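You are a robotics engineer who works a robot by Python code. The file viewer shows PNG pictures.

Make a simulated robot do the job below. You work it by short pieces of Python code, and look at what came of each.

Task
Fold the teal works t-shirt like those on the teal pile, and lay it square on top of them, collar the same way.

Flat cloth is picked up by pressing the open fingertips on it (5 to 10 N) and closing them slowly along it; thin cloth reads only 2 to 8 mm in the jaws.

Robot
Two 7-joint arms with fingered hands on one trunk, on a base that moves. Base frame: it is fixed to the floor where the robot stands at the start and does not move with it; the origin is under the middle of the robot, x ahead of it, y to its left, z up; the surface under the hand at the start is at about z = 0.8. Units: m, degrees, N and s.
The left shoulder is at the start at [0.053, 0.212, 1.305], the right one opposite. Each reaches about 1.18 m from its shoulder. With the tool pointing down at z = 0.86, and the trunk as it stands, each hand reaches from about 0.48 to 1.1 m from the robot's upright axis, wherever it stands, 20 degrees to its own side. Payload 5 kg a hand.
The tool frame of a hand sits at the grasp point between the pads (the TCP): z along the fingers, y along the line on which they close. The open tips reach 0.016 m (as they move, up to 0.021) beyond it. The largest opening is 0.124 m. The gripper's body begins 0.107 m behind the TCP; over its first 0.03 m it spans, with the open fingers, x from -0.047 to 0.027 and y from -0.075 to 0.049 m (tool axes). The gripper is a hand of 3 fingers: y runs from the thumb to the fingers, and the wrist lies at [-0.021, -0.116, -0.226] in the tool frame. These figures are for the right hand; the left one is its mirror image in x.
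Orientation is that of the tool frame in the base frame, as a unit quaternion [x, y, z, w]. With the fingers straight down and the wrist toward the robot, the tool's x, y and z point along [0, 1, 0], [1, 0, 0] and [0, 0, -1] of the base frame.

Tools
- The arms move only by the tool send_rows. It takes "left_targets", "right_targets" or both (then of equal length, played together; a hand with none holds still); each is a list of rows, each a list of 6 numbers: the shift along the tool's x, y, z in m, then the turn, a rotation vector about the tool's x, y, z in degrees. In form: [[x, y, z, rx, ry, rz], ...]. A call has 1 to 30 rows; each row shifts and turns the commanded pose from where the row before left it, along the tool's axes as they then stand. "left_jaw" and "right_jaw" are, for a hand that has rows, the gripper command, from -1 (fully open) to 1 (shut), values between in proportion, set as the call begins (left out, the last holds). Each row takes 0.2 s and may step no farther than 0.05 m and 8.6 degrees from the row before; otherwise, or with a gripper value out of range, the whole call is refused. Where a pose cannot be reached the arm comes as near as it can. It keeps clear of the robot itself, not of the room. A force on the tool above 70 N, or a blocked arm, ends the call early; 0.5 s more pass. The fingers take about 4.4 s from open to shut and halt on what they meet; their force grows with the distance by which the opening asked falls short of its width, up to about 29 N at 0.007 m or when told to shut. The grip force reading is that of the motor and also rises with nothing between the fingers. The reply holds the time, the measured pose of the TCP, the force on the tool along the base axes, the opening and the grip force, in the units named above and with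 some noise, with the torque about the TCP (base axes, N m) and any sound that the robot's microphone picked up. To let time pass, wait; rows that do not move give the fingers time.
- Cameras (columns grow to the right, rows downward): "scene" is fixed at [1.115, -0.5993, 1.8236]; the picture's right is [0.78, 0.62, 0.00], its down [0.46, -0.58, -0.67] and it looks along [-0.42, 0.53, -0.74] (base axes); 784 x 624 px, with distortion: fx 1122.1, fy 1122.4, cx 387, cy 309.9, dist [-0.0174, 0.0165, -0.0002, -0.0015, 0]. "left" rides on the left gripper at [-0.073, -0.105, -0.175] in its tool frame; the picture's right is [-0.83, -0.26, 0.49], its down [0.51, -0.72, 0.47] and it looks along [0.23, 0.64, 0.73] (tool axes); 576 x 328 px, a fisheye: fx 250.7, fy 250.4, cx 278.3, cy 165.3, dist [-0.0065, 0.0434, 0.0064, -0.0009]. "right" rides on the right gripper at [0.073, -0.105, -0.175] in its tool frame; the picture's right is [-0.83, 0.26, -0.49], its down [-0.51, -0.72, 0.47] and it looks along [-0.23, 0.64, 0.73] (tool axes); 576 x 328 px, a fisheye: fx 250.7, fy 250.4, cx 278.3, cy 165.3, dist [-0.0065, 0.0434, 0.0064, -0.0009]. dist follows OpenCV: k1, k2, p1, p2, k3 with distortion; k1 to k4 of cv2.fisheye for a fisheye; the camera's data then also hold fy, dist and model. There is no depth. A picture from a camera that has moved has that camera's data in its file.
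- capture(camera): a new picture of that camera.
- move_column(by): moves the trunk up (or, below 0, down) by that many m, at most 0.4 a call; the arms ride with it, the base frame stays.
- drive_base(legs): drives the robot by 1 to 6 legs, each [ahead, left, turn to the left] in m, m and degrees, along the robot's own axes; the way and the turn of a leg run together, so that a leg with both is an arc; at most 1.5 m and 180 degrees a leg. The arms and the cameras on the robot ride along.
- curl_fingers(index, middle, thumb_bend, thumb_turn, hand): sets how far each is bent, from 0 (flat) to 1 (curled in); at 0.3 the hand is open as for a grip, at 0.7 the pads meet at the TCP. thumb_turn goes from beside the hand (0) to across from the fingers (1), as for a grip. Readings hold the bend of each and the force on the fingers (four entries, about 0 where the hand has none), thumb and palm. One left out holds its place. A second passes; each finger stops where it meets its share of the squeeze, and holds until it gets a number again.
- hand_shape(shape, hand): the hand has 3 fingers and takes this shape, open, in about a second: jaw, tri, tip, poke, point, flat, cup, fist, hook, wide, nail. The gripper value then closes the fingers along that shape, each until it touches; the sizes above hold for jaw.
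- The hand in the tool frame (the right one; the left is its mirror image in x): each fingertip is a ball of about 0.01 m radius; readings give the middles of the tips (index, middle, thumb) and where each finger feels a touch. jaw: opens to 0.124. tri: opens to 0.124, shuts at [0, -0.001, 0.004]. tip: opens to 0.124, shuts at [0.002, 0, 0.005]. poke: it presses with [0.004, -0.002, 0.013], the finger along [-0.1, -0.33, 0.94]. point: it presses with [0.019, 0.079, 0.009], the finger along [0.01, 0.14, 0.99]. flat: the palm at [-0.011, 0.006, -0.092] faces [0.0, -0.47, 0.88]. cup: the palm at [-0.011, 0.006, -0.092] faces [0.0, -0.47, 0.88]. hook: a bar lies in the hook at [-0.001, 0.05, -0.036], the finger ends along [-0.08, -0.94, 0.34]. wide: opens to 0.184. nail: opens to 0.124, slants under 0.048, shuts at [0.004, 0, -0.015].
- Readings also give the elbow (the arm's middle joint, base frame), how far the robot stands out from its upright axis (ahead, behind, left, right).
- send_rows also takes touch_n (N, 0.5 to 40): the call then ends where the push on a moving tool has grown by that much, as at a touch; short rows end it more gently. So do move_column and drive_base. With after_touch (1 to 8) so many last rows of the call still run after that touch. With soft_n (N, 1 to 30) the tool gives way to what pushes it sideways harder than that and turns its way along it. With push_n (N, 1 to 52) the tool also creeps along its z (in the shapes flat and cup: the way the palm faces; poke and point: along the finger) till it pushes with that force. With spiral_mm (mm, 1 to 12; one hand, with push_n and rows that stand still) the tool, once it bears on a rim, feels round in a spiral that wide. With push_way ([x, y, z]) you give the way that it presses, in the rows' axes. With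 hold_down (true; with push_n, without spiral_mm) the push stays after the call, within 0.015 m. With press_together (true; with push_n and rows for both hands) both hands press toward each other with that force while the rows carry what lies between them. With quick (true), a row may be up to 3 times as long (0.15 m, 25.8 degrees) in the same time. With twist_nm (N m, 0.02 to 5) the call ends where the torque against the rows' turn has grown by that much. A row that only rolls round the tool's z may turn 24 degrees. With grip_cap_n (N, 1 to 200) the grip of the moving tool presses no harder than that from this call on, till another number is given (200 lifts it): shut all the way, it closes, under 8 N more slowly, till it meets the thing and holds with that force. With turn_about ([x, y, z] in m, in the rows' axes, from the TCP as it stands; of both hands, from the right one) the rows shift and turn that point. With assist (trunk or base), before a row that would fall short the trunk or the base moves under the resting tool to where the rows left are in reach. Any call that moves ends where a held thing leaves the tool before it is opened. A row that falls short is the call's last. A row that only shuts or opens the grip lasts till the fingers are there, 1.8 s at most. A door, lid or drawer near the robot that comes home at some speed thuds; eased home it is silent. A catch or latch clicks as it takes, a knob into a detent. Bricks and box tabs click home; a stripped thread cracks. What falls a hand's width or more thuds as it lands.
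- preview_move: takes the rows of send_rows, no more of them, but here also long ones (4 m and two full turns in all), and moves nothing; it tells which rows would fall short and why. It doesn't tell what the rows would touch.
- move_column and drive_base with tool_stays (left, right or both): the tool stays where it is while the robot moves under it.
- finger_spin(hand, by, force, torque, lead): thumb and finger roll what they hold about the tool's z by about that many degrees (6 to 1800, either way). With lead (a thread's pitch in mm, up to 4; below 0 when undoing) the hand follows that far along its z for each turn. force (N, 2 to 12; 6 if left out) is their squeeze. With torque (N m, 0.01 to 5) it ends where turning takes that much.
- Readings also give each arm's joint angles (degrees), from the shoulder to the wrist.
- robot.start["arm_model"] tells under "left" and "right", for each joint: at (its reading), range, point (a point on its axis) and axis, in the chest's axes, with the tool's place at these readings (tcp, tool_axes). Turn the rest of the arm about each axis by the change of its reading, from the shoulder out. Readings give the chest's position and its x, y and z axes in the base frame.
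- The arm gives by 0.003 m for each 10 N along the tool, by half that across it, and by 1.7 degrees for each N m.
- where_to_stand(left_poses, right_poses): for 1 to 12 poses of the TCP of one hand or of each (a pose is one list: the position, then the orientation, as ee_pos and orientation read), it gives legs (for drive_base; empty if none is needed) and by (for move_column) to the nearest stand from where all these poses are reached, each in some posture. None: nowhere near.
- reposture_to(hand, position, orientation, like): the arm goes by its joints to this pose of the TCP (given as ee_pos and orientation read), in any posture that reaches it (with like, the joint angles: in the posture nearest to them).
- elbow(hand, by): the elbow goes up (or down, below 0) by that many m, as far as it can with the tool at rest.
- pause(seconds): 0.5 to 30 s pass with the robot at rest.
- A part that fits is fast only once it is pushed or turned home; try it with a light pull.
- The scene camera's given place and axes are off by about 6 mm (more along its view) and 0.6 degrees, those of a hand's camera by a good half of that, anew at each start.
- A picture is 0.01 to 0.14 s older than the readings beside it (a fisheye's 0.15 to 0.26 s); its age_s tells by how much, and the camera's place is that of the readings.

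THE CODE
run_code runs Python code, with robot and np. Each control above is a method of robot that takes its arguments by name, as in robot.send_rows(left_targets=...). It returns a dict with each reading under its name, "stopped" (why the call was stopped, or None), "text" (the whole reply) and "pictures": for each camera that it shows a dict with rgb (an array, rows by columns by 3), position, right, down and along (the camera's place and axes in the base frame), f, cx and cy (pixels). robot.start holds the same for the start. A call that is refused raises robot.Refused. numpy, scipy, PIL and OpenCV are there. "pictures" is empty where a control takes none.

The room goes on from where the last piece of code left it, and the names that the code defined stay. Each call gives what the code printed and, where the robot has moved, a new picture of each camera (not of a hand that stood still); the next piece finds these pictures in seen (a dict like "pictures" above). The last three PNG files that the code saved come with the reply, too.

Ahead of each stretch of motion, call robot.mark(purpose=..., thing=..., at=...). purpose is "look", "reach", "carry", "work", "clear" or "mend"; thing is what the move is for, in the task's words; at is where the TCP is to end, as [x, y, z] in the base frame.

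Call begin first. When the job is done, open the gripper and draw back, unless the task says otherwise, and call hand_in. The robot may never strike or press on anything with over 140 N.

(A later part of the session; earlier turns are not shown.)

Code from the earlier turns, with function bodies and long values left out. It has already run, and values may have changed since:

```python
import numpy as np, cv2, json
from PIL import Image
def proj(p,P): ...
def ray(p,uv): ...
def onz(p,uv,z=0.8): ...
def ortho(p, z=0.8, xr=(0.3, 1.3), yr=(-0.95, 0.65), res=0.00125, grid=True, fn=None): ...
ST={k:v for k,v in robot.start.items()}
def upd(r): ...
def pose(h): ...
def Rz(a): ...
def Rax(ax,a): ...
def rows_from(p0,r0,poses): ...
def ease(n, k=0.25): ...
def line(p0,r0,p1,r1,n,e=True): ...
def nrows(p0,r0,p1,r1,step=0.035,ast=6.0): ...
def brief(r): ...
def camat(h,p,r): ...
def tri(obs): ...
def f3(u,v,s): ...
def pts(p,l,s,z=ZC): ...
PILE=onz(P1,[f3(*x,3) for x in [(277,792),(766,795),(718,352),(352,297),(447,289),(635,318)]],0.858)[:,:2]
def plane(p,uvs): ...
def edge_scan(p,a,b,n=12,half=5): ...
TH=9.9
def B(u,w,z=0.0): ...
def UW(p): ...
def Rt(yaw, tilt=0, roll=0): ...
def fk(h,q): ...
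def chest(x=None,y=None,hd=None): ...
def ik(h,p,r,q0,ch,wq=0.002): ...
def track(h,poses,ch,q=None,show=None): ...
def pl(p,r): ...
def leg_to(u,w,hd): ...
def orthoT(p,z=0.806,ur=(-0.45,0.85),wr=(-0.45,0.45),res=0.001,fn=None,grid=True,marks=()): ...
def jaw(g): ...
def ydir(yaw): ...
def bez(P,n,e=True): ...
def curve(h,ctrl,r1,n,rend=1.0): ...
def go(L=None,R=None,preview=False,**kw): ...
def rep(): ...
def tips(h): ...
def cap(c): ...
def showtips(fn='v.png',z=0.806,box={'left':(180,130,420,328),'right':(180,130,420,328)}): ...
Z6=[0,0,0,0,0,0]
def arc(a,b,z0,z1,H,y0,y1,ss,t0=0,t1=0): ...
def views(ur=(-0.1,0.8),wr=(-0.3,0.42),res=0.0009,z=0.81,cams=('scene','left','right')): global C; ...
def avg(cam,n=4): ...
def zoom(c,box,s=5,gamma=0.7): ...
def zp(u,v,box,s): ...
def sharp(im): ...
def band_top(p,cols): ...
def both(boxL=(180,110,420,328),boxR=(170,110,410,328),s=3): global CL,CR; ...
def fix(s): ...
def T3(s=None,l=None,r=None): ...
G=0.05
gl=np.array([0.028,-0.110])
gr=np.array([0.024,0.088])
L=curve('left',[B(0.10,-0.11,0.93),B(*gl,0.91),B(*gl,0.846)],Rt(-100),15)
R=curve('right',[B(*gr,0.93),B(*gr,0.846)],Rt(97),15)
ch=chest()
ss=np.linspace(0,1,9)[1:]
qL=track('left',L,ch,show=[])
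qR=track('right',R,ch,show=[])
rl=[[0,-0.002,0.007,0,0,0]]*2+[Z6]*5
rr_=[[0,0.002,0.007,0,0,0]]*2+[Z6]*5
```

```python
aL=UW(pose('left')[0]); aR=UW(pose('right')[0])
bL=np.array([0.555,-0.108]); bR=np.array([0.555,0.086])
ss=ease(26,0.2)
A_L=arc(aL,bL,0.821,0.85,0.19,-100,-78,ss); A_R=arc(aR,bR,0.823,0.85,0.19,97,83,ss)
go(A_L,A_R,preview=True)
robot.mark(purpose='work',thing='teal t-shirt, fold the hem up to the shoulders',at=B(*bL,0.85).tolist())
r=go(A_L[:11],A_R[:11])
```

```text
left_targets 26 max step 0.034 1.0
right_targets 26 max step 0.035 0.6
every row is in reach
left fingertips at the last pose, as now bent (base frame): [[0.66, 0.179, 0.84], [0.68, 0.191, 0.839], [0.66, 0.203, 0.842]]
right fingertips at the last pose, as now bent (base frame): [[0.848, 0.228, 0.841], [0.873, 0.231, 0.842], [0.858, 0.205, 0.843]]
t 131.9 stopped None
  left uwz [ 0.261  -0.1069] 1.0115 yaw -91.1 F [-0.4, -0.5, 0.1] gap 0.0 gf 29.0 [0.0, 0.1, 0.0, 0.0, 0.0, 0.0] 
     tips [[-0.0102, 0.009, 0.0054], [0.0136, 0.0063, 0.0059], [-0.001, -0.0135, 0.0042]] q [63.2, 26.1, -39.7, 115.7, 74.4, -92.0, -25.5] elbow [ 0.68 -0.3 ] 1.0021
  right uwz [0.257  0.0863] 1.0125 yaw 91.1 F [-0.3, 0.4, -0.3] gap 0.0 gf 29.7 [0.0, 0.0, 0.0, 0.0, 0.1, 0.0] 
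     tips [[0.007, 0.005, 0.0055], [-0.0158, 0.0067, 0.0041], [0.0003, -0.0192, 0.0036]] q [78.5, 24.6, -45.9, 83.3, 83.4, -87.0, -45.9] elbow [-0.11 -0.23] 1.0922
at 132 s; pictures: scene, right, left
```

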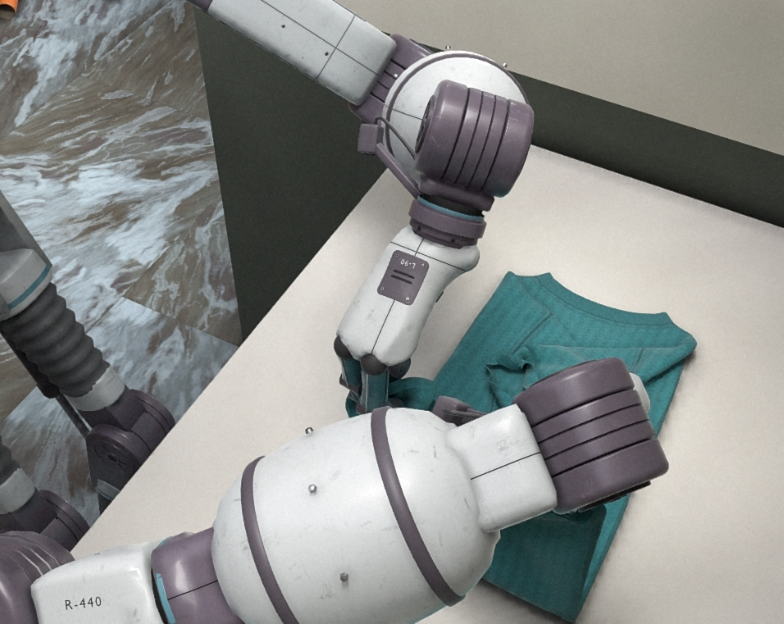

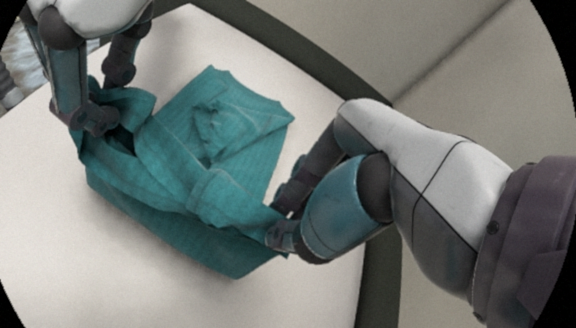

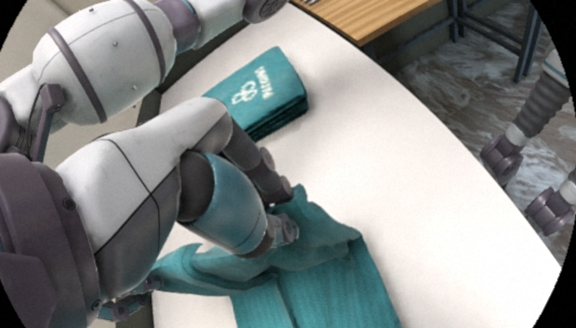

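```python
r=go(A_L[11:20],A_R[11:20]); print(r['stands out'])
```

```text
t 134.5 stopped None
  left uwz [ 0.4632 -0.1081] 0.9486 yaw -82.2 F [-0.7, -0.2, -0.2] gap 0.0 gf 29.2 [0.0, 0.0, 0.0, 0.0, 0.0, 0.0] 
     tips [[-0.0102, 0.009, 0.0054], [0.0136, 0.0063, 0.0059], [-0.001, -0.0135, 0.0042]] q [47.0, 45.7, -25.1, 117.4, 81.4, -85.0, -37.5] elbow [ 0.83 -0.43] 1.0121
  right uwz [0.4625 0.0854] 0.9501 yaw 85.6 F [0.4, 0.5, 0.0] gap 0.0 gf 29.3 [0.0, 0.1, 0.0, 0.0, 0.0, 0.0] 
     tips [[0.007, 0.005, 0.0055], [-0.0158, 0.0067, 0.0041], [-0.0006, -0.0177, 0.0041]] q [78.8, 7.8, -53.9, 73.9, 71.0, -76.2, -35.3] elbow [ 0.03 -0.2 ] 1.0738
[0.83, 0.26, 0.64, 0.34]
at 135 s; pictures: scene, right, left
```

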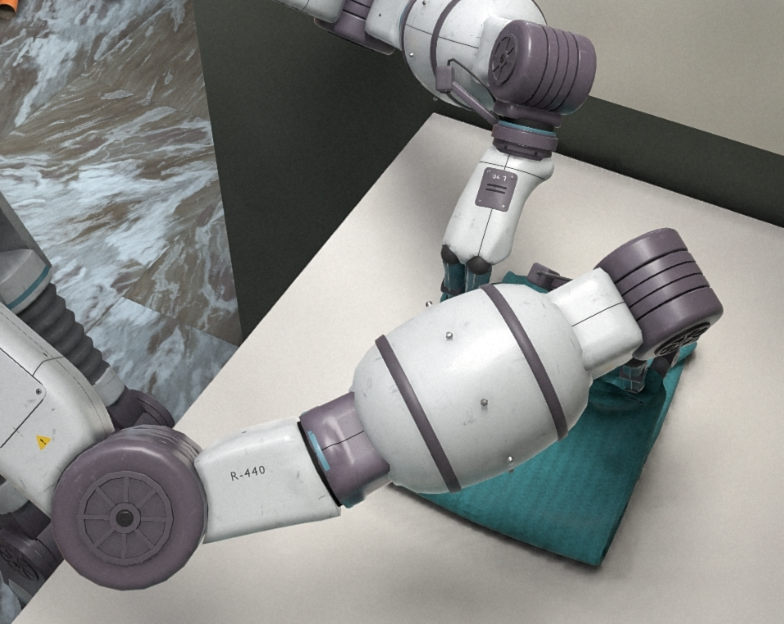

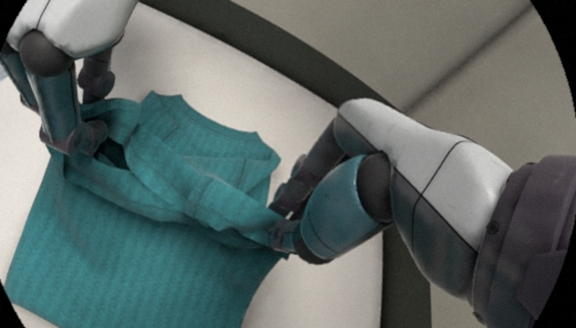

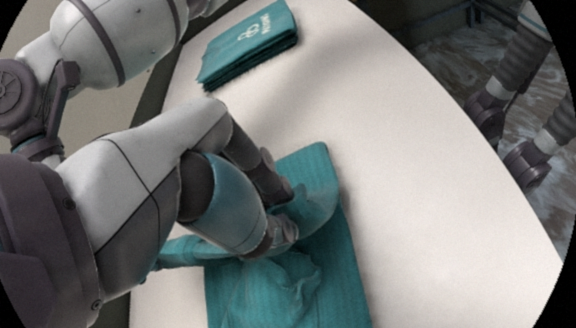

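```python
r=upd(robot.elbow(hand='left',by=-0.09)); rep(); print(r['stands out'])
```

```text
t 136.7 stopped None
  left uwz [ 0.4628 -0.1082] 0.9483 yaw -82.3 F [0.3, -0.2, -0.3] gap 0.0 gf 28.7 [0.0, 0.1, 0.1, 0.0, 0.1, 0.0] 
     tips [[-0.0102, 0.009, 0.0054], [0.0136, 0.0063, 0.0059], [-0.001, -0.0135, 0.0042]] q [40.7, 29.6, -9.6, 117.4, 71.4, -102.6, -41.8] elbow [ 0.73 -0.44] 0.9249
  right uwz [0.4621 0.0852] 0.9501 yaw 85.7 F [-0.1, 0.2, -0.1] gap 0.0 gf 29.0 [0.1, 0.1, 0.0, 0.0, 0.1, 0.0] 
     tips [[0.007, 0.005, 0.0055], [-0.0158, 0.0067, 0.0041], [-0.0006, -0.0177, 0.0041]] q [78.7, 7.9, -53.9, 74.1, 71.0, -76.0, -35.4] elbow [ 0.03 -0.2 ] 1.0729
[0.83, 0.26, 0.53, 0.34]
at 137 s; pictures: scene
```

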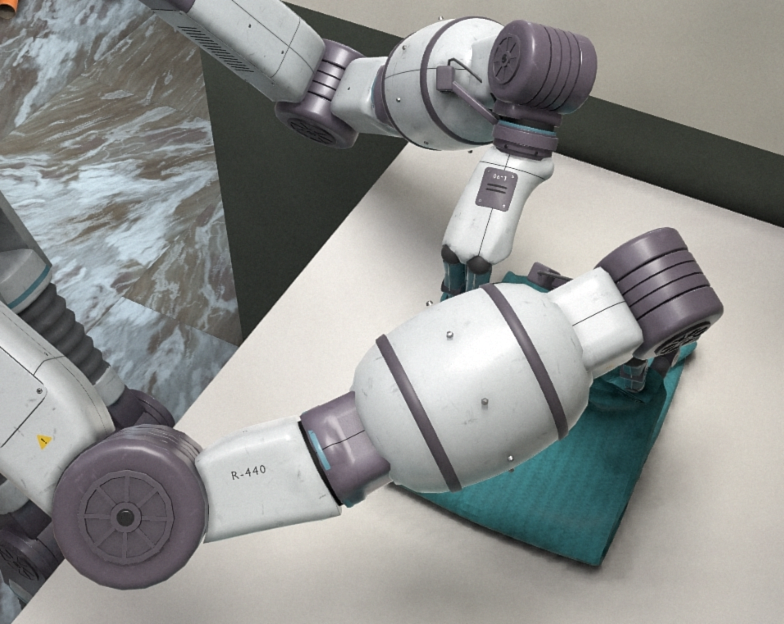

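```python
L=curve('left',[B(0.52,-0.108,0.90),B(0.555,-0.108,0.853)],Rt(-74),6); R=curve('right',[B(0.52,0.086,0.90),B(0.555,0.086,0.853)],Rt(83),6)
r=go(L,R); print(r['stands out'])
Cs=fix(avg('scene',2)); CL=avg('left',2); CR=avg('right',2)
for k,c in(('s',Cs),('l',CL),('r',CR)): orthoT(c,z=0.815,ur=(0.2,0.75),wr=(-0.22,0.2),res=0.0007,fn=f'o_{k}.png')
```

```text
t 139.0 stopped None
  left uwz [ 0.5553 -0.1085] 0.8532 yaw -73.8 F [0.0, -1.2, 0.3] gap 0.0 gf 28.5 [0.0, 0.0, 0.0, 0.1, 0.0, 0.0] 
     tips [[-0.0089, 0.0084, 0.006], [0.0136, 0.0063, 0.0059], [-0.0002, -0.013, 0.004]] q [29.1, 36.5, -4.1, 111.9, 70.8, -90.5, -49.7] elbow [ 0.78 -0.52] 0.929
  right uwz [0.5543 0.0864] 0.8525 yaw 83.1 F [0.4, 0.1, 0.5] gap 0.0 gf 29.1 [0.0, 0.0, 0.1, 0.0, 0.1, 0.1] 
     tips [[0.007, 0.005, 0.0055], [-0.0158, 0.0067, 0.0041], [-0.0006, -0.0177, 0.0041]] q [77.3, -1.6, -60.0, 60.0, 67.2, -65.2, -36.6] elbow [ 0.12 -0.21] 1.0591
[0.83, 0.26, 0.58, 0.29]
at 139 s; pictures: scene, right, left, o_s.png, o_l.png, o_r.png
```

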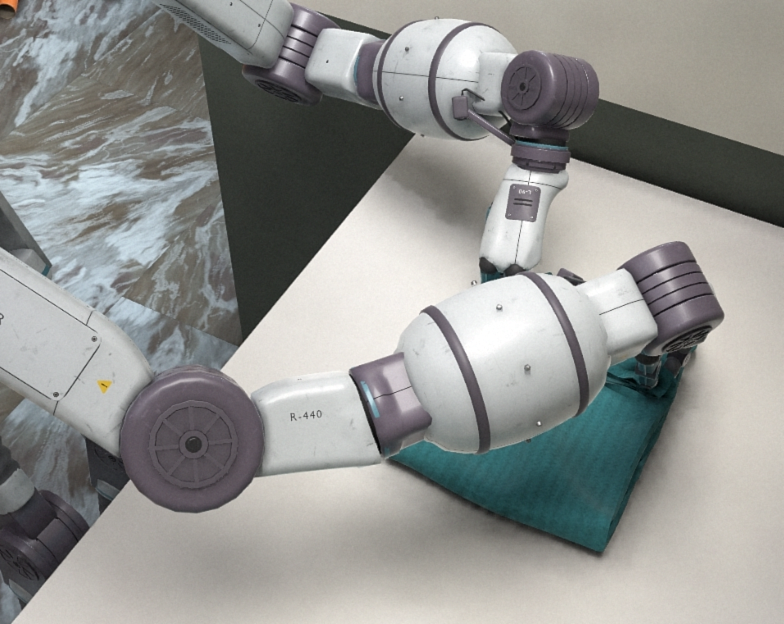

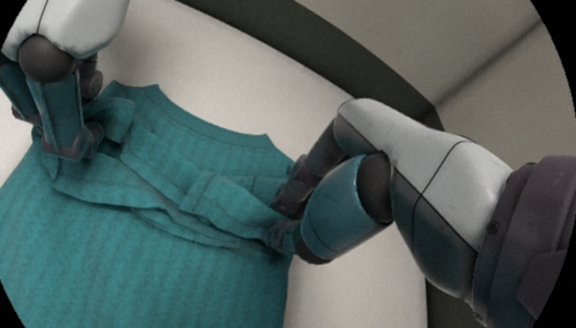

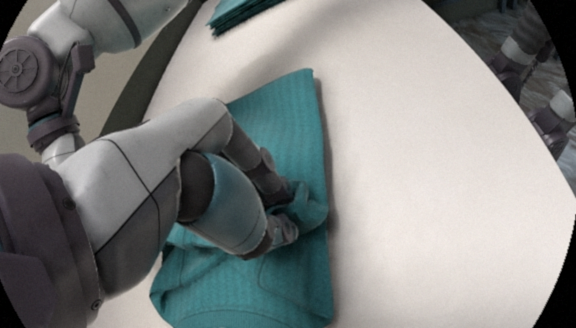

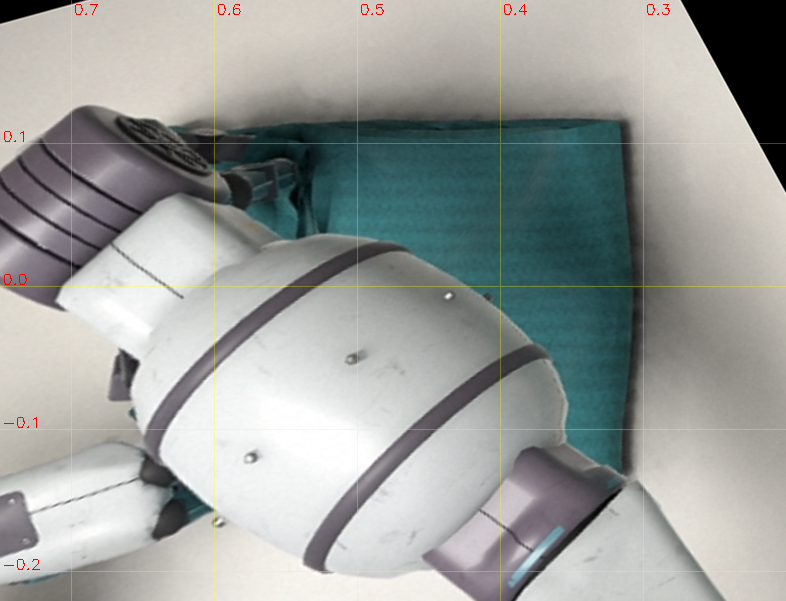

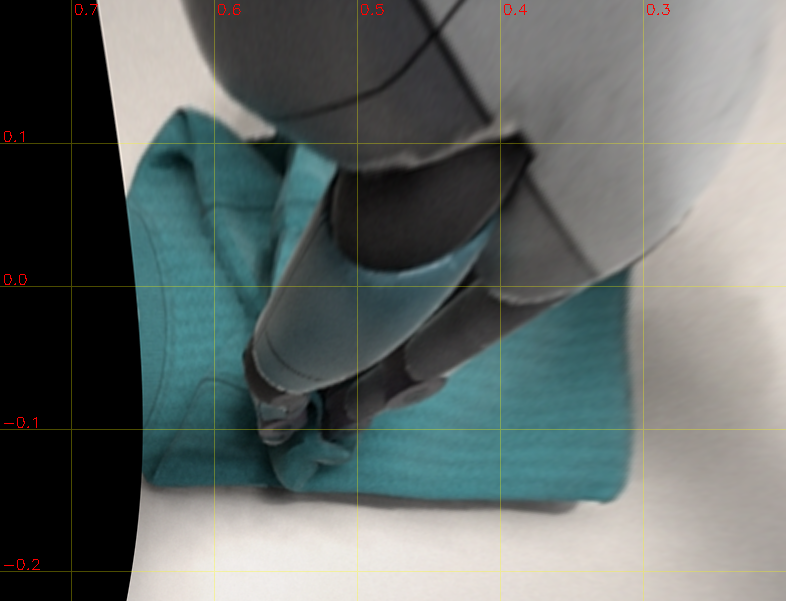

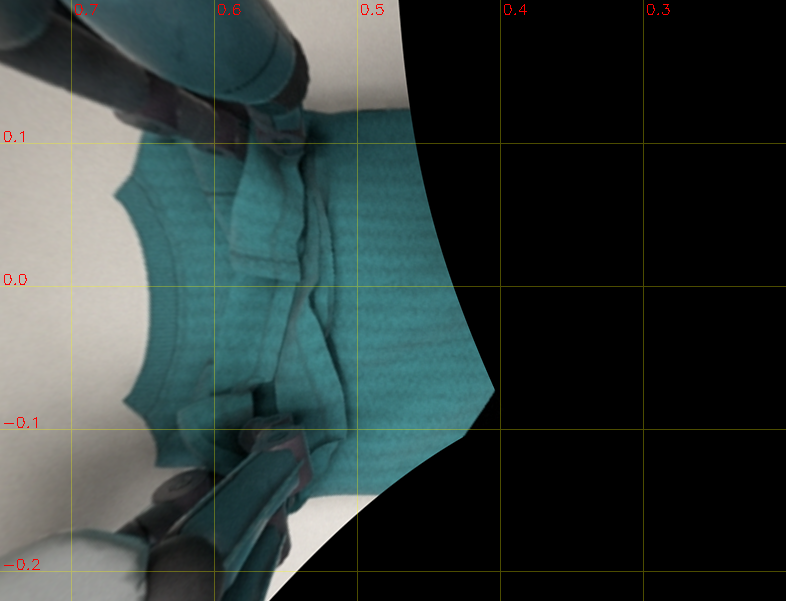

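```python
L=curve('left',[B(0.579,-0.107,0.842)],Rt(-74),3); R=curve('right',[B(0.579,0.086,0.842)],Rt(83),3)
r=go(L,R); print(r['stands out'])
robot.mark(purpose='clear',thing='teal t-shirt, hem',at=B(0.52,-0.10,0.93).tolist())
L=curve('left',[B(0.590,-0.107,0.845)],Rt(-74),4); p,rr=L[-1]
q,s=bez([p,B(0.59,-0.105,0.915),B(0.52,-0.09,0.93)],7); L+=[(a,rr) for a in q]
R=curve('right',[B(0.590,0.086,0.845)],Rt(83),4); p,rr=R[-1]
q,s=bez([p,B(0.59,0.086,0.93),B(0.45,0.08,0.94)],7); R+=[(a,rr) for a in q]
r=go(L,R,left_jaw=jaw(0.06),right_jaw=jaw(0.06)); print(r['stands out'])
Cs=fix(avg('scene',2)); CL=avg('left',2); CR=avg('right',2)
for k,c in(('s',Cs),('l',CL),('r',CR)): orthoT(c,z=0.815,ur=(0.2,0.75),wr=(-0.22,0.2),res=0.0007,fn=f'o_{k}.png')
```

```text
t 140.2 stopped None
  left uwz [ 0.5792 -0.1066] 0.8429 yaw -73.8 F [0.0, -0.5, 0.4] gap 0.0 gf 28.9 [0.0, 0.1, 0.0, 0.0, 0.1, 0.0] 
     tips [[-0.0089, 0.0084, 0.006], [0.0136, 0.0063, 0.0059], [-0.0002, -0.013, 0.004]] q [28.1, 37.6, -3.1, 109.9, 71.3, -89.8, -52.7] elbow [ 0.78 -0.53] 0.935
  right uwz [0.5793 0.0859] 0.8428 yaw 82.7 F [0.2, -0.1, 1.1] gap 0.0 gf 28.9 [0.0, 0.0, 0.0, 0.0, 0.0, 0.1] 
     tips [[0.007, 0.005, 0.0055], [-0.0158, 0.0067, 0.0041], [-0.0006, -0.0177, 0.0041]] q [79.7, -3.1, -66.0, 56.6, 71.1, -60.2, -35.6] elbow [ 0.13 -0.2 ] 1.0769
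[0.82, 0.26, 0.59, 0.28]
t 143.1 stopped None
  left uwz [ 0.5195 -0.0907] 0.9297 yaw -74.2 F [0.1, -0.2, 0.6] gap 0.0597 gf 0.1 [0.1, 0.0, 0.0, 0.0, 0.0, 0.0] 
     tips [[-0.0078, 0.0389, 0.0053], [0.015, 0.0407, 0.0049], [-0.0005, -0.0406, 0.0039]] q [38.0, 36.0, -7.6, 114.8, 72.3, -95.5, -41.1] elbow [ 0.77 -0.47] 0.9439
  right uwz [0.4504 0.0806] 0.9392 yaw 83.1 F [0.1, 0.0, 0.5] gap 0.0597 gf 0.0 [0.0, 0.1, 0.1, 0.0, 0.0, 0.1] 
     tips [[0.0084, 0.0397, 0.0048], [-0.0158, 0.0382, 0.0052], [0.0001, -0.0412, 0.0036]] q [87.8, 15.0, -71.8, 76.8, 83.2, -62.7, -29.4] elbow [-0.02 -0.18] 1.134
[0.82, 0.26, 0.58, 0.39]
at 143 s; pictures: scene, right, left, o_s.png, o_l.png, o_r.png
```

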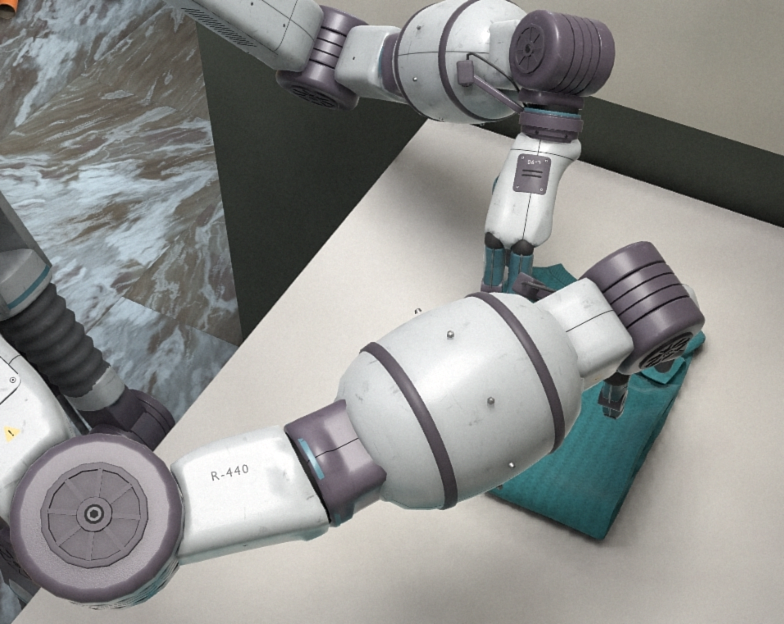

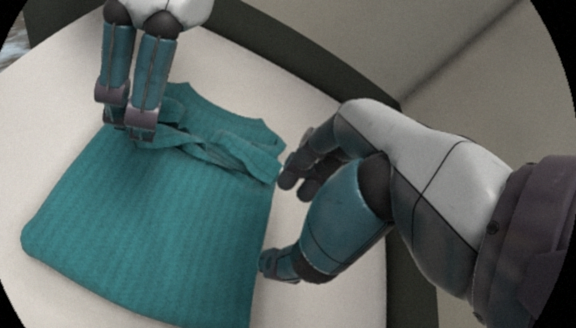

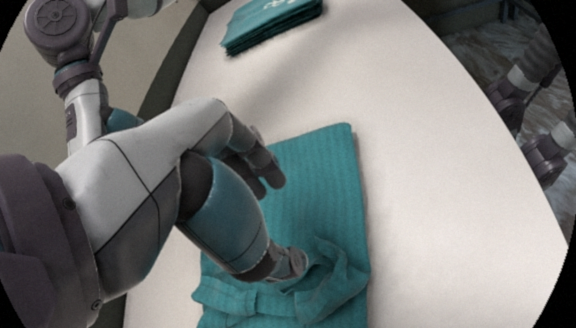

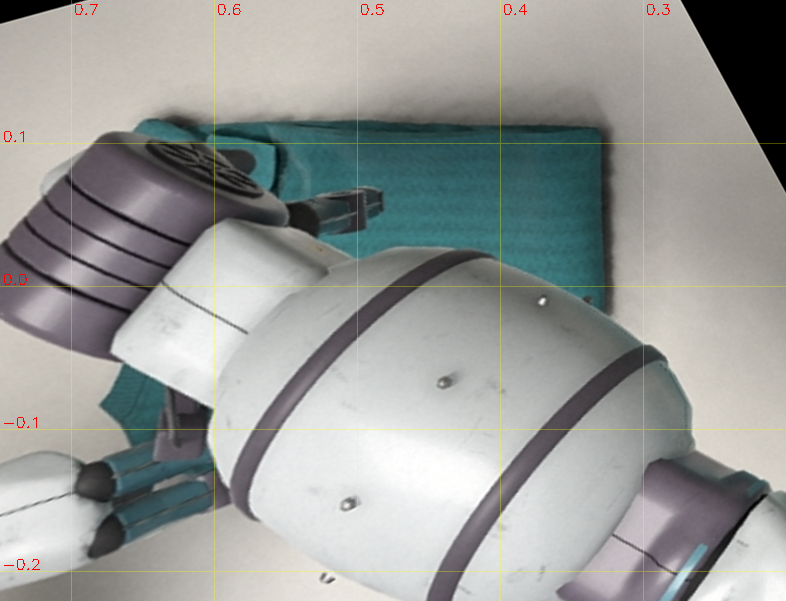

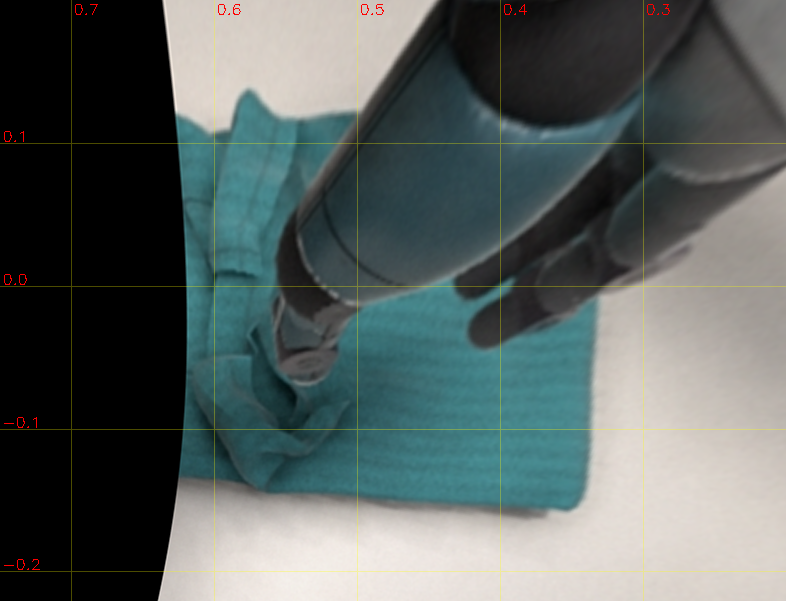

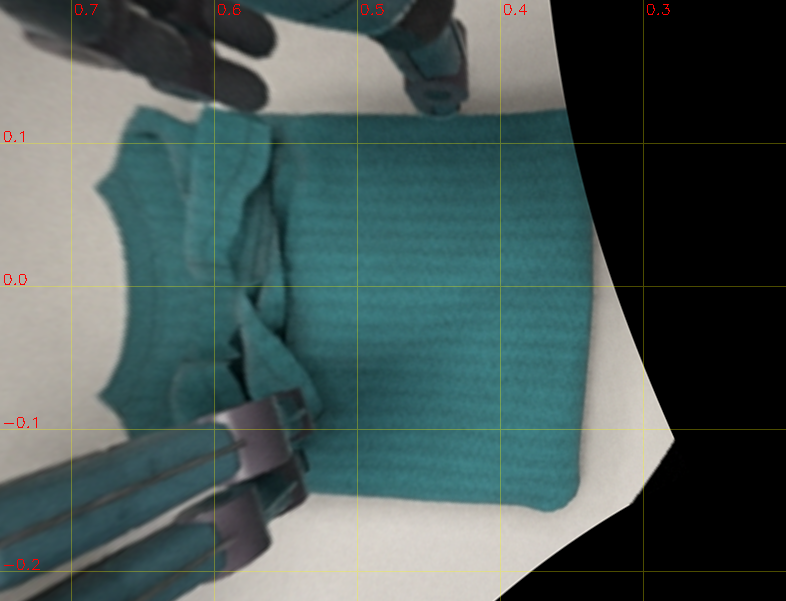

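```python
print('pile uw',UW(PILE).round(3).tolist())
def segd(a,b,c,d):
    t=np.linspace(0,1,21)[:,None]; A=a+(b-a)*t; Cc=c+(d-c)*t
    return np.linalg.norm(A[:,None]-Cc[None],axis=2).min()
def caps(h,P,p,r):
    sx=-1 if h=='left' else 1
    el,wr=P[3],P[5]; cam=p+r.apply([0.073*sx,-0.105,-0.175])
    return {'up':(P[1],el,0.06),'fore':(el,wr,0.055),'ball':(el+(wr-el)*0.62,el+(wr-el)*0.63,0.085),'wrist':(wr,wr+1e-4,0.075),'hand':(wr,p+r.apply([0,0.02,-0.09]),0.045),'fing':(p+r.apply([0,0,-0.09]),p,0.04),'cam':(cam,cam+1e-4,0.025)}
def track2(L,R,ch,qL,qR,every=1):
    for i,((pl_,rl),(pr,rr)) in enumerate(zip(L,R)):
        qL,eL,aL_,PL=ik('left',pl_,rl,qL,ch); qR,eR,aR_,PR=ik('right',pr,rr,qR,ch)
        cl=caps('left',PL,pl_,rl); cr=caps('right',PR,pr,rr)
        d=min((segd(a[0],a[1],b[0],b[1])-a[2]-b[2],ka,kb) for ka,a in cl.items() for kb,b in cr.items())
        if i%every==0 or i==len(L)-1:
            print(i,'L e%.3f'%eL,qL.round(0),UW(PL[3]).round(2),PL[3][2].round(2),'| R e%.3f'%eR,qR.round(0),UW(PR[3]).round(2),PR[3][2].round(2),'| clr %.3f'%d[0],d[1:])
    return qL,qR
def pair(c,z,ang,tilt,half=0.102):
    # ang: turn of the held edge from where it lies (0) toward the pile (86)
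    d=ydir(ang)  # from the right hand to the left one
    c=np.array(c)
    return (B(*(c+half*d),z),Rt(-90+ang,-tilt)),(B(*(c-half*d),z),Rt(90+ang,tilt))
def seq(keys,n=4):
    L=[];R=[]
    for a,b in zip(keys,keys[1:]):
        for t in np.arange(1,n+1)/n:
            v=np.array(a)*(1-t)+np.array(b)*t; l,r_=pair(v[:2],v[2],v[3],v[4]); L.append(l); R.append(r_)
    return L,R
ch=chest(); qL=np.array(ST['left_joint angles']); qR=np.array(ST['right_joint angles'])
L,R=seq([(0.35,-0.019,0.9,0,-7),(0.35,-0.019,0.825,0,-7),(0.31,-0.01,1.05,5,15),(0.25,0.04,1.23,45,40),(0.17,0.12,1.24,86,55)],3)
qL,qR=track2(L,R,ch,qL,qR)
x,y,_=B(-0.10,-0.67); ch2=chest(x,y,TH); print('after drive')
L,R=seq([(-0.21,0.12,1.24,86,55),(-0.22,0.19,1.17,86.5,55),(-0.21,0.0,1.02,86.5,50),(-0.2,-0.18,0.885,86.5,45)],3)
track2(L,R,ch2,qL,qR);
```

```text
pile uw [[-0.065, -0.189], [-0.332, -0.21], [-0.356, 0.117], [-0.081, 0.127], [-0.147, 0.144], [-0.29, 0.14]]
0 L e0.000 [ 63.  16. -29.  80.  60. -96. -57.] [ 0.61 -0.28] 0.98 | R e0.000 [ 74.  37. -73. 111.  79. -53. -27.] [-0.19 -0.29] 1.07 | clr 0.060 ('ball', 'hand')
1 L e0.000 [ 62.  16. -30.  79.  59. -94. -59.] [ 0.61 -0.29] 0.98 | R e0.000 [ 72.  37. -74. 110.  79. -52. -29.] [-0.19 -0.3 ] 1.06 | clr 0.062 ('ball', 'hand')
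2 L e0.000 [ 61.  16. -30.  77.  58. -92. -60.] [ 0.61 -0.29] 0.97 | R e0.000 [ 71.  37. -75. 108.  78. -50. -31.] [-0.19 -0.3 ] 1.05 | clr 0.065 ('ball', 'hand')
3 L e0.000 [ 62.  15. -25.  81.  64. -95. -56.] [ 0.61 -0.29] 0.98 | R e0.000 [ 79.  36. -74. 112.  79. -61. -24.] [-0.19 -0.27] 1.1 | clr 0.063 ('ball', 'hand')
4 L e0.000 [ 64.  15. -21.  84.  69. -96. -52.] [ 0.6  -0.27] 0.99 | R e0.000 [ 87.  35. -74. 114.  83. -72. -20.] [-0.18 -0.24] 1.15 | clr 0.066 ('ball', 'hand')
5 L e0.000 [ 66.  13. -16.  87.  73. -96. -48.] [ 0.6  -0.26] 1.0 | R e0.000 [ 95.  33. -73. 114.  88. -82. -17.] [-0.16 -0.21] 1.21 | clr 0.073 ('ball', 'hand')
6 L e0.000 [ 64.  13. -10.  94.  69. -90. -37.] [ 0.59 -0.27] 0.99 | R e0.000 [102.  33. -72. 110.  95. -93. -31.] [-0.16 -0.2 ] 1.25 | clr 0.107 ('cam', 'hand')
7 L e0.000 [ 62.  10.  -6. 102.  61. -83. -26.] [ 0.58 -0.28] 0.98 | R e0.000 [ 108.   32.  -72.  108.   97. -103.  -45.] [-0.16 -0.2 ] 1.3 | clr 0.107 ('cam', 'hand')
8 L e0.000 [ 60.   7.  -4. 111.  48. -77. -16.] [ 0.55 -0.29] 0.96 | R e0.000 [ 113.   33.  -72.  106.   95. -109.  -61.] [-0.16 -0.2 ] 1.34 | clr 0.107 ('cam', 'hand')
9 L e0.000 [ 56.   1.  -6. 117.  29. -71.  -9.] [ 0.5  -0.31] 0.94 | R e0.000 [ 114.   37.  -73.  106.   90. -109.  -81.] [-0.19 -0.22] 1.34 | clr 0.107 ('cam', 'hand')
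10 L e0.000 [ 52.  -7.  -9. 120.   7. -65.  -4.] [ 0.43 -0.34] 0.92 | R e0.000 [ 114.   41.  -74.  105.   84. -105. -101.] [-0.22 -0.24] 1.34 | clr 0.107 ('cam', 'hand')
11 L e0.000 [ 48. -16. -14. 119. -19. -57.   2.] [ 0.35 -0.38] 0.92 | R e0.000 [ 113.   45.  -74.  102.   80.  -98. -121.] [-0.24 -0.26] 1.33 | clr 0.107 ('cam', 'hand')
after drive
0 L e0.000 [ 47. -16. -13. 115. -19. -53.   3.] [-0.02 -0.38] 0.91 | R e0.000 [ 112.   44.  -75.   99.   78.  -96. -123.] [-0.62 -0.25] 1.32 | clr 0.107 ('cam', 'hand')
1 L e0.000 [ 47. -15. -13. 111. -19. -48.   5.] [-0.02 -0.38] 0.91 | R e0.000 [ 110.   43.  -76.   96.   76.  -93. -126.] [-0.61 -0.24] 1.31 | clr 0.107 ('cam', 'hand')
2 L e0.000 [ 47. -15. -12. 107. -20. -44.   6.] [-0.02 -0.38] 0.91 | R e0.000 [ 109.   42.  -77.   92.   75.  -91. -128.] [-0.6  -0.24] 1.3 | clr 0.107 ('cam', 'hand')
3 L e0.000 [ 38. -15. -14. 115. -21. -45.   6.] [-0.02 -0.45] 0.88 | R e0.000 [ 105.   47.  -78.  103.   74.  -90. -122.] [-0.63 -0.26] 1.28 | clr 0.107 ('cam', 'hand')
4 L e0.000 [ 28. -14. -17. 121. -23. -43.   6.] [-0.01 -0.52] 0.85 | R e0.000 [ 102.   50.  -80.  112.   73.  -89. -116.] [-0.66 -0.29] 1.26 | clr 0.107 ('cam', 'hand')
5 L e0.000 [ 18. -13. -19. 126. -25. -40.   7.] [-0.   -0.61] 0.84 | R e0.000 [  98.   54.  -82.  121.   70.  -88. -110.] [-0.67 -0.31] 1.24 | clr 0.107 ('cam', 'hand')
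6 L e0.000 [  8. -12. -21. 130. -27. -35.   8.] [ 0.   -0.69] 0.84 | R e0.000 [  94.   56.  -84.  128.   67.  -86. -105.] [-0.69 -0.33] 1.22 | clr 0.107 ('cam', 'hand')
7 L e0.000 [ -3. -11. -21. 132. -30. -29.   9.] [ 0.01 -0.77] 0.86 | R e0.000 [  89.   58.  -87.  133.   62.  -85. -100.] [-0.7  -0.35] 1.2 | clr 0.107 ('cam', 'hand')
8 L e0.000 [-13. -11. -21. 133. -32. -21.  11.] [ 0.01 -0.85] 0.9 | R e0.000 [ 84.  59. -91. 138.  56. -84. -96.] [-0.7  -0.37] 1.18 | clr 0.107 ('cam', 'hand')
at 143 s; pictures: none, as the robot has not moved
```

```python
G=0.042
gl=np.array([0.346,0.082]); gr=np.array([0.359,-0.118])
L=curve('left',[B(0.51,-0.08,0.93),B(0.54,0.082,0.93),B(0.36,0.082,0.93),B(*gl,0.862)],Rt(-88,5.5),15)
R=curve('right',[B(0.25,0.08,0.94),B(0.24,-0.118,0.93),B(0.34,-0.118,0.93),B(*gr,0.862)],Rt(92,-8.5),15)
track2(L,R,chest(),np.array(ST['left_joint angles']),np.array(ST['right_joint angles']),2)
go(L,R,preview=True);
```

```text
0 L e0.000 [ 39.  36.  -8. 114.  72. -96. -41.] [ 0.77 -0.46] 0.95 | R e0.000 [ 88.  16. -72.  77.  84. -63. -30.] [-0.03 -0.18] 1.13 | clr 0.076 ('hand', 'hand')
2 L e0.000 [ 44.  34. -11. 109.  71. -96. -44.] [ 0.76 -0.43] 0.95 | R e0.000 [ 86.  20. -70.  81.  86. -63. -33.] [-0.06 -0.19] 1.13 | clr 0.055 ('hand', 'hand')
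4 L e0.000 [ 50.  31. -15. 101.  70. -97. -47.] [ 0.74 -0.39] 0.96 | R e0.000 [ 84.  27. -69.  87.  88. -63. -36.] [-0.12 -0.22] 1.12 | clr 0.039 ('hand', 'hand')
6 L e0.000 [ 55.  28. -19.  95.  68. -97. -50.] [ 0.71 -0.35] 0.97 | R e0.000 [ 81.  34. -68.  96.  90. -62. -36.] [-0.17 -0.25] 1.11 | clr 0.044 ('hand', 'hand')
8 L e0.000 [ 59.  24. -23.  89.  65. -97. -51.] [ 0.68 -0.32] 0.98 | R e0.000 [ 78.  40. -67. 105.  89. -60. -35.] [-0.21 -0.28] 1.11 | clr 0.066 ('hand', 'hand')
10 L e0.000 [ 61.  20. -26.  85.  63. -96. -53.] [ 0.65 -0.3 ] 0.98 | R e0.000 [ 75.  41. -69. 111.  85. -57. -31.] [-0.22 -0.3 ] 1.09 | clr 0.094 ('hand', 'hand')
12 L e0.000 [ 62.  17. -29.  82.  61. -94. -54.] [ 0.62 -0.29] 0.98 | R e0.000 [ 73.  37. -71. 111.  82. -55. -30.] [-0.19 -0.29] 1.07 | clr 0.065 ('ball', 'hand')
14 L e0.000 [ 62.  17. -30.  80.  61. -93. -56.] [ 0.61 -0.29] 0.98 | R e0.000 [ 72.  36. -72. 109.  81. -53. -32.] [-0.18 -0.29] 1.06 | clr 0.055 ('ball', 'hand')
left_targets 15 max step 0.024 1.2
right_targets 15 max step 0.030 1.0
every row is in reach
left fingertips at the last pose, as now bent (base frame): [[0.89, -0.021, 0.854], [0.912, -0.017, 0.854], [0.881, 0.058, 0.862]]
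right fingertips at the last pose, as now bent (base frame): [[0.674, 0.033, 0.864], [0.698, 0.037, 0.864], [0.699, -0.044, 0.853]]
at 143 s; pictures: scene
```

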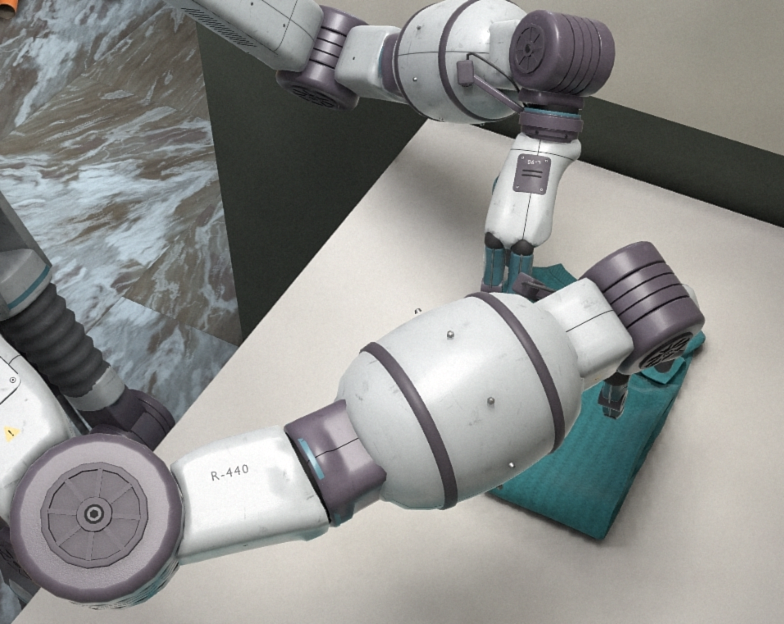

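```python
robot.mark(purpose='reach',thing='folded teal t-shirt, fold edge',at=B(*gl,0.825).tolist())
r=go(L,R,left_jaw=jaw(G),right_jaw=jaw(G)); print(r['stands out'])
showtips(z=0.815,box={'left':(180,110,420,328),'right':(170,110,410,328)})
Cs=fix(avg('scene',2)); CL=avg('left',2); CR=avg('right',2)
mk=np.r_[UW(tips('left')),UW(tips('right'))]
Image.fromarray(np.hstack([orthoT(c,z=0.815,ur=(0.25,0.72),wr=(-0.22,0.2),res=0.0008,marks=mk) for c in (Cs,CL,CR)])).save('o.png')
```

```text
t 146.5 stopped None
  left uwz [0.3459 0.0825] 0.8624 yaw -87.7 F [-0.5, 0.0, 0.3] gap 0.0422 gf 0.0 [0.1, 0.0, 0.1, 0.0, 0.0, 0.0] 
     tips [[-0.0083, 0.0307, 0.0051], [0.0143, 0.0314, 0.0043], [0.0002, -0.0321, 0.004]] q [61.8, 17.0, -30.2, 80.3, 61.0, -92.4, -55.4] elbow [ 0.62 -0.29] 0.9789
  right uwz [ 0.3581 -0.1178] 0.8634 yaw 92.1 F [0.0, 0.1, 0.3] gap 0.0429 gf 0.1 [0.0, 0.1, 0.1, 0.0, 0.0, 0.0] 
     tips [[0.0071, 0.0302, 0.005], [-0.016, 0.0307, 0.0052], [-0.0002, -0.0313, 0.003]] q [71.6, 35.8, -71.5, 108.8, 81.4, -53.6, -32.1] elbow [-0.18 -0.29] 1.059
[0.82, 0.26, 0.43, 0.55]
at 146 s; pictures: scene, right, left, v.png, o.png
```

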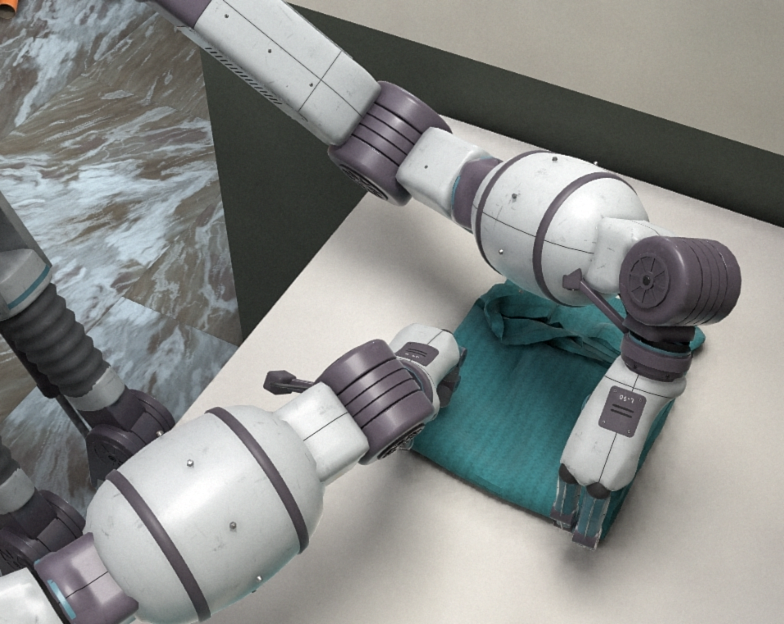

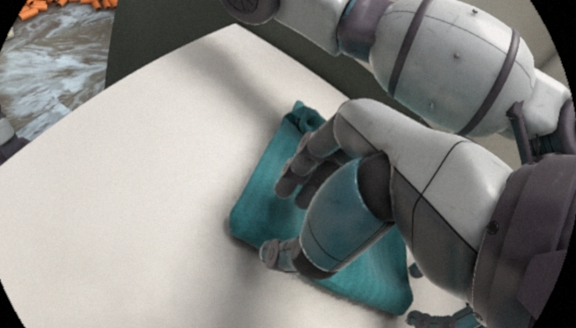

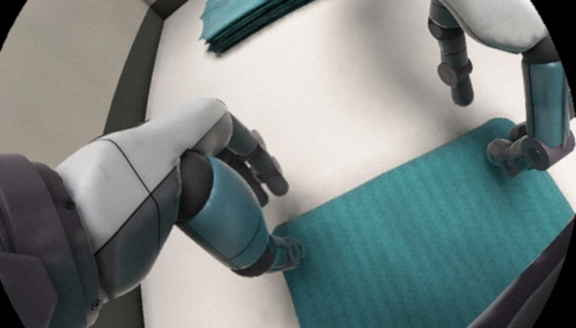

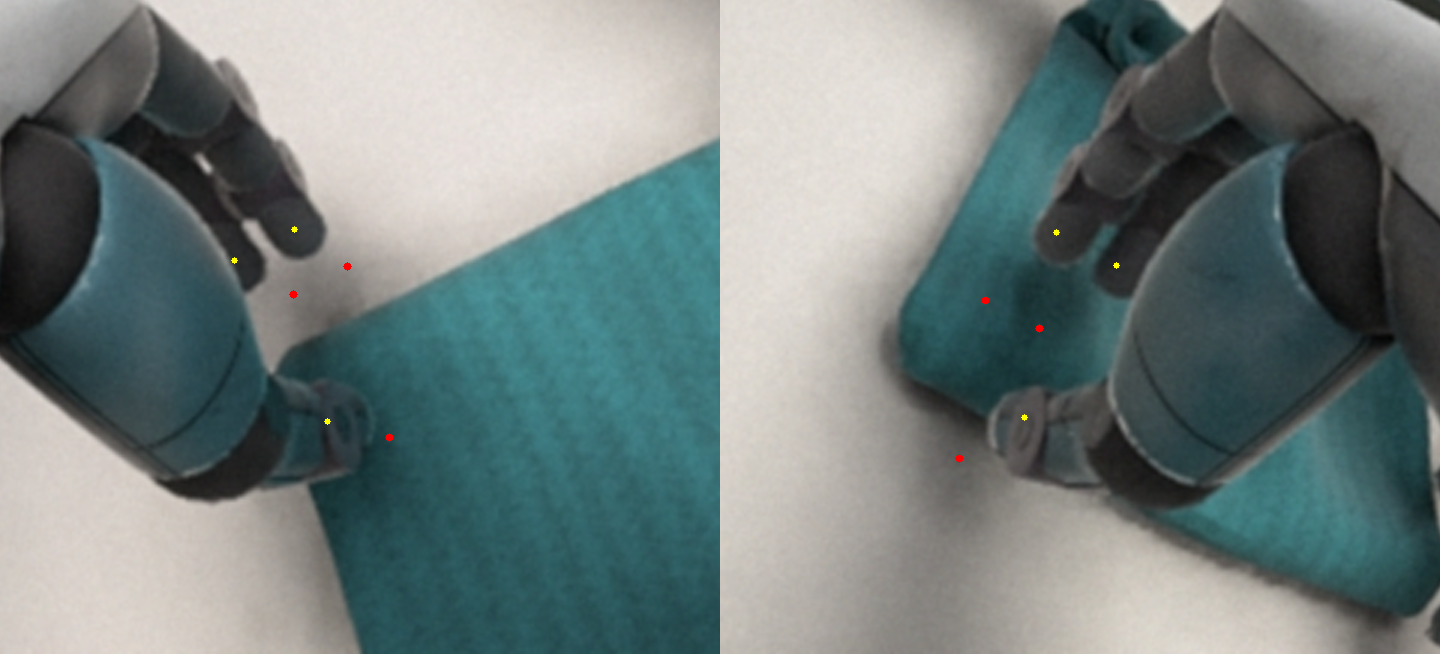

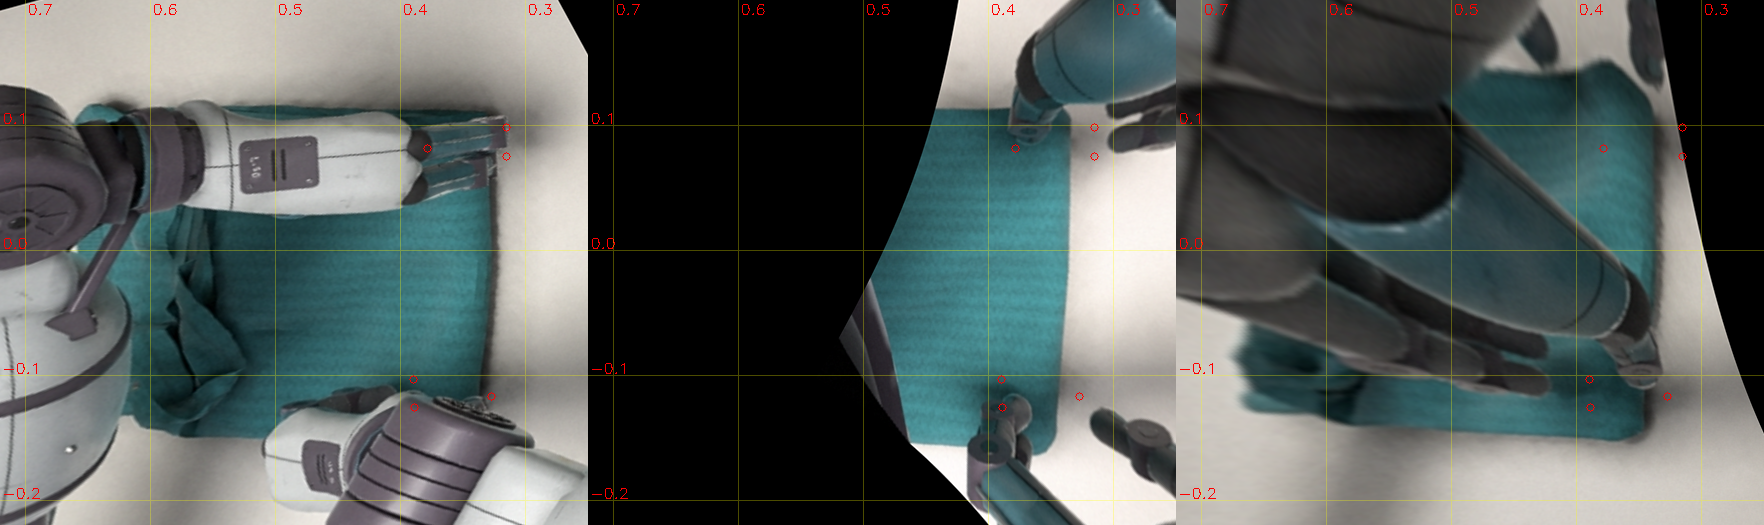

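```python
robot.mark(purpose='work',thing='folded teal t-shirt, pinch the fold edge',at=B(0.371,0.081,0.823).tolist())
rl=rows_from(*pose('left'),curve('left',[B(0.350,0.081,0.833)],Rt(-88,5.5),3))+[Z6]*5
rr_=rows_from(*pose('right'),curve('right',[B(0.361,-0.118,0.835)],Rt(92,-8.5),3))+[Z6]*5
r=upd(robot.send_rows(left_targets=rl,right_targets=rr_,push_n=7)); rep()
both((180,110,420,328),(170,110,410,328),3)
```

```text
t 148.6 stopped None
  left uwz [0.3508 0.0807] 0.8209 yaw -88.0 F [0.2, -0.6, 7.1] gap 0.0416 gf 0.0 [2.9, 0.1, 0.1, 0.1, 0.0, 0.1] 
     tips [[-0.0075, 0.0306, 0.0047], [0.0143, 0.0314, 0.0043], [0.0002, -0.0321, 0.004]] q [59.9, 17.1, -31.1, 78.1, 60.1, -89.3, -58.7] elbow [ 0.62 -0.3 ] 0.9681
  right uwz [ 0.362  -0.1188] 0.8236 yaw 92.1 F [1.0, -1.1, 9.7] gap 0.0389 gf 0.1 [0.0, 0.1, 0.0, 0.0, 7.6, 0.0] 
     tips [[0.0086, 0.0308, 0.006], [-0.0161, 0.0302, 0.0052], [-0.0004, -0.0306, 0.0039]] q [69.1, 34.6, -72.5, 105.8, 79.9, -51.7, -34.6] elbow [-0.17 -0.3 ] 1.041
at 149 s; pictures: scene, right, left, v.png
```

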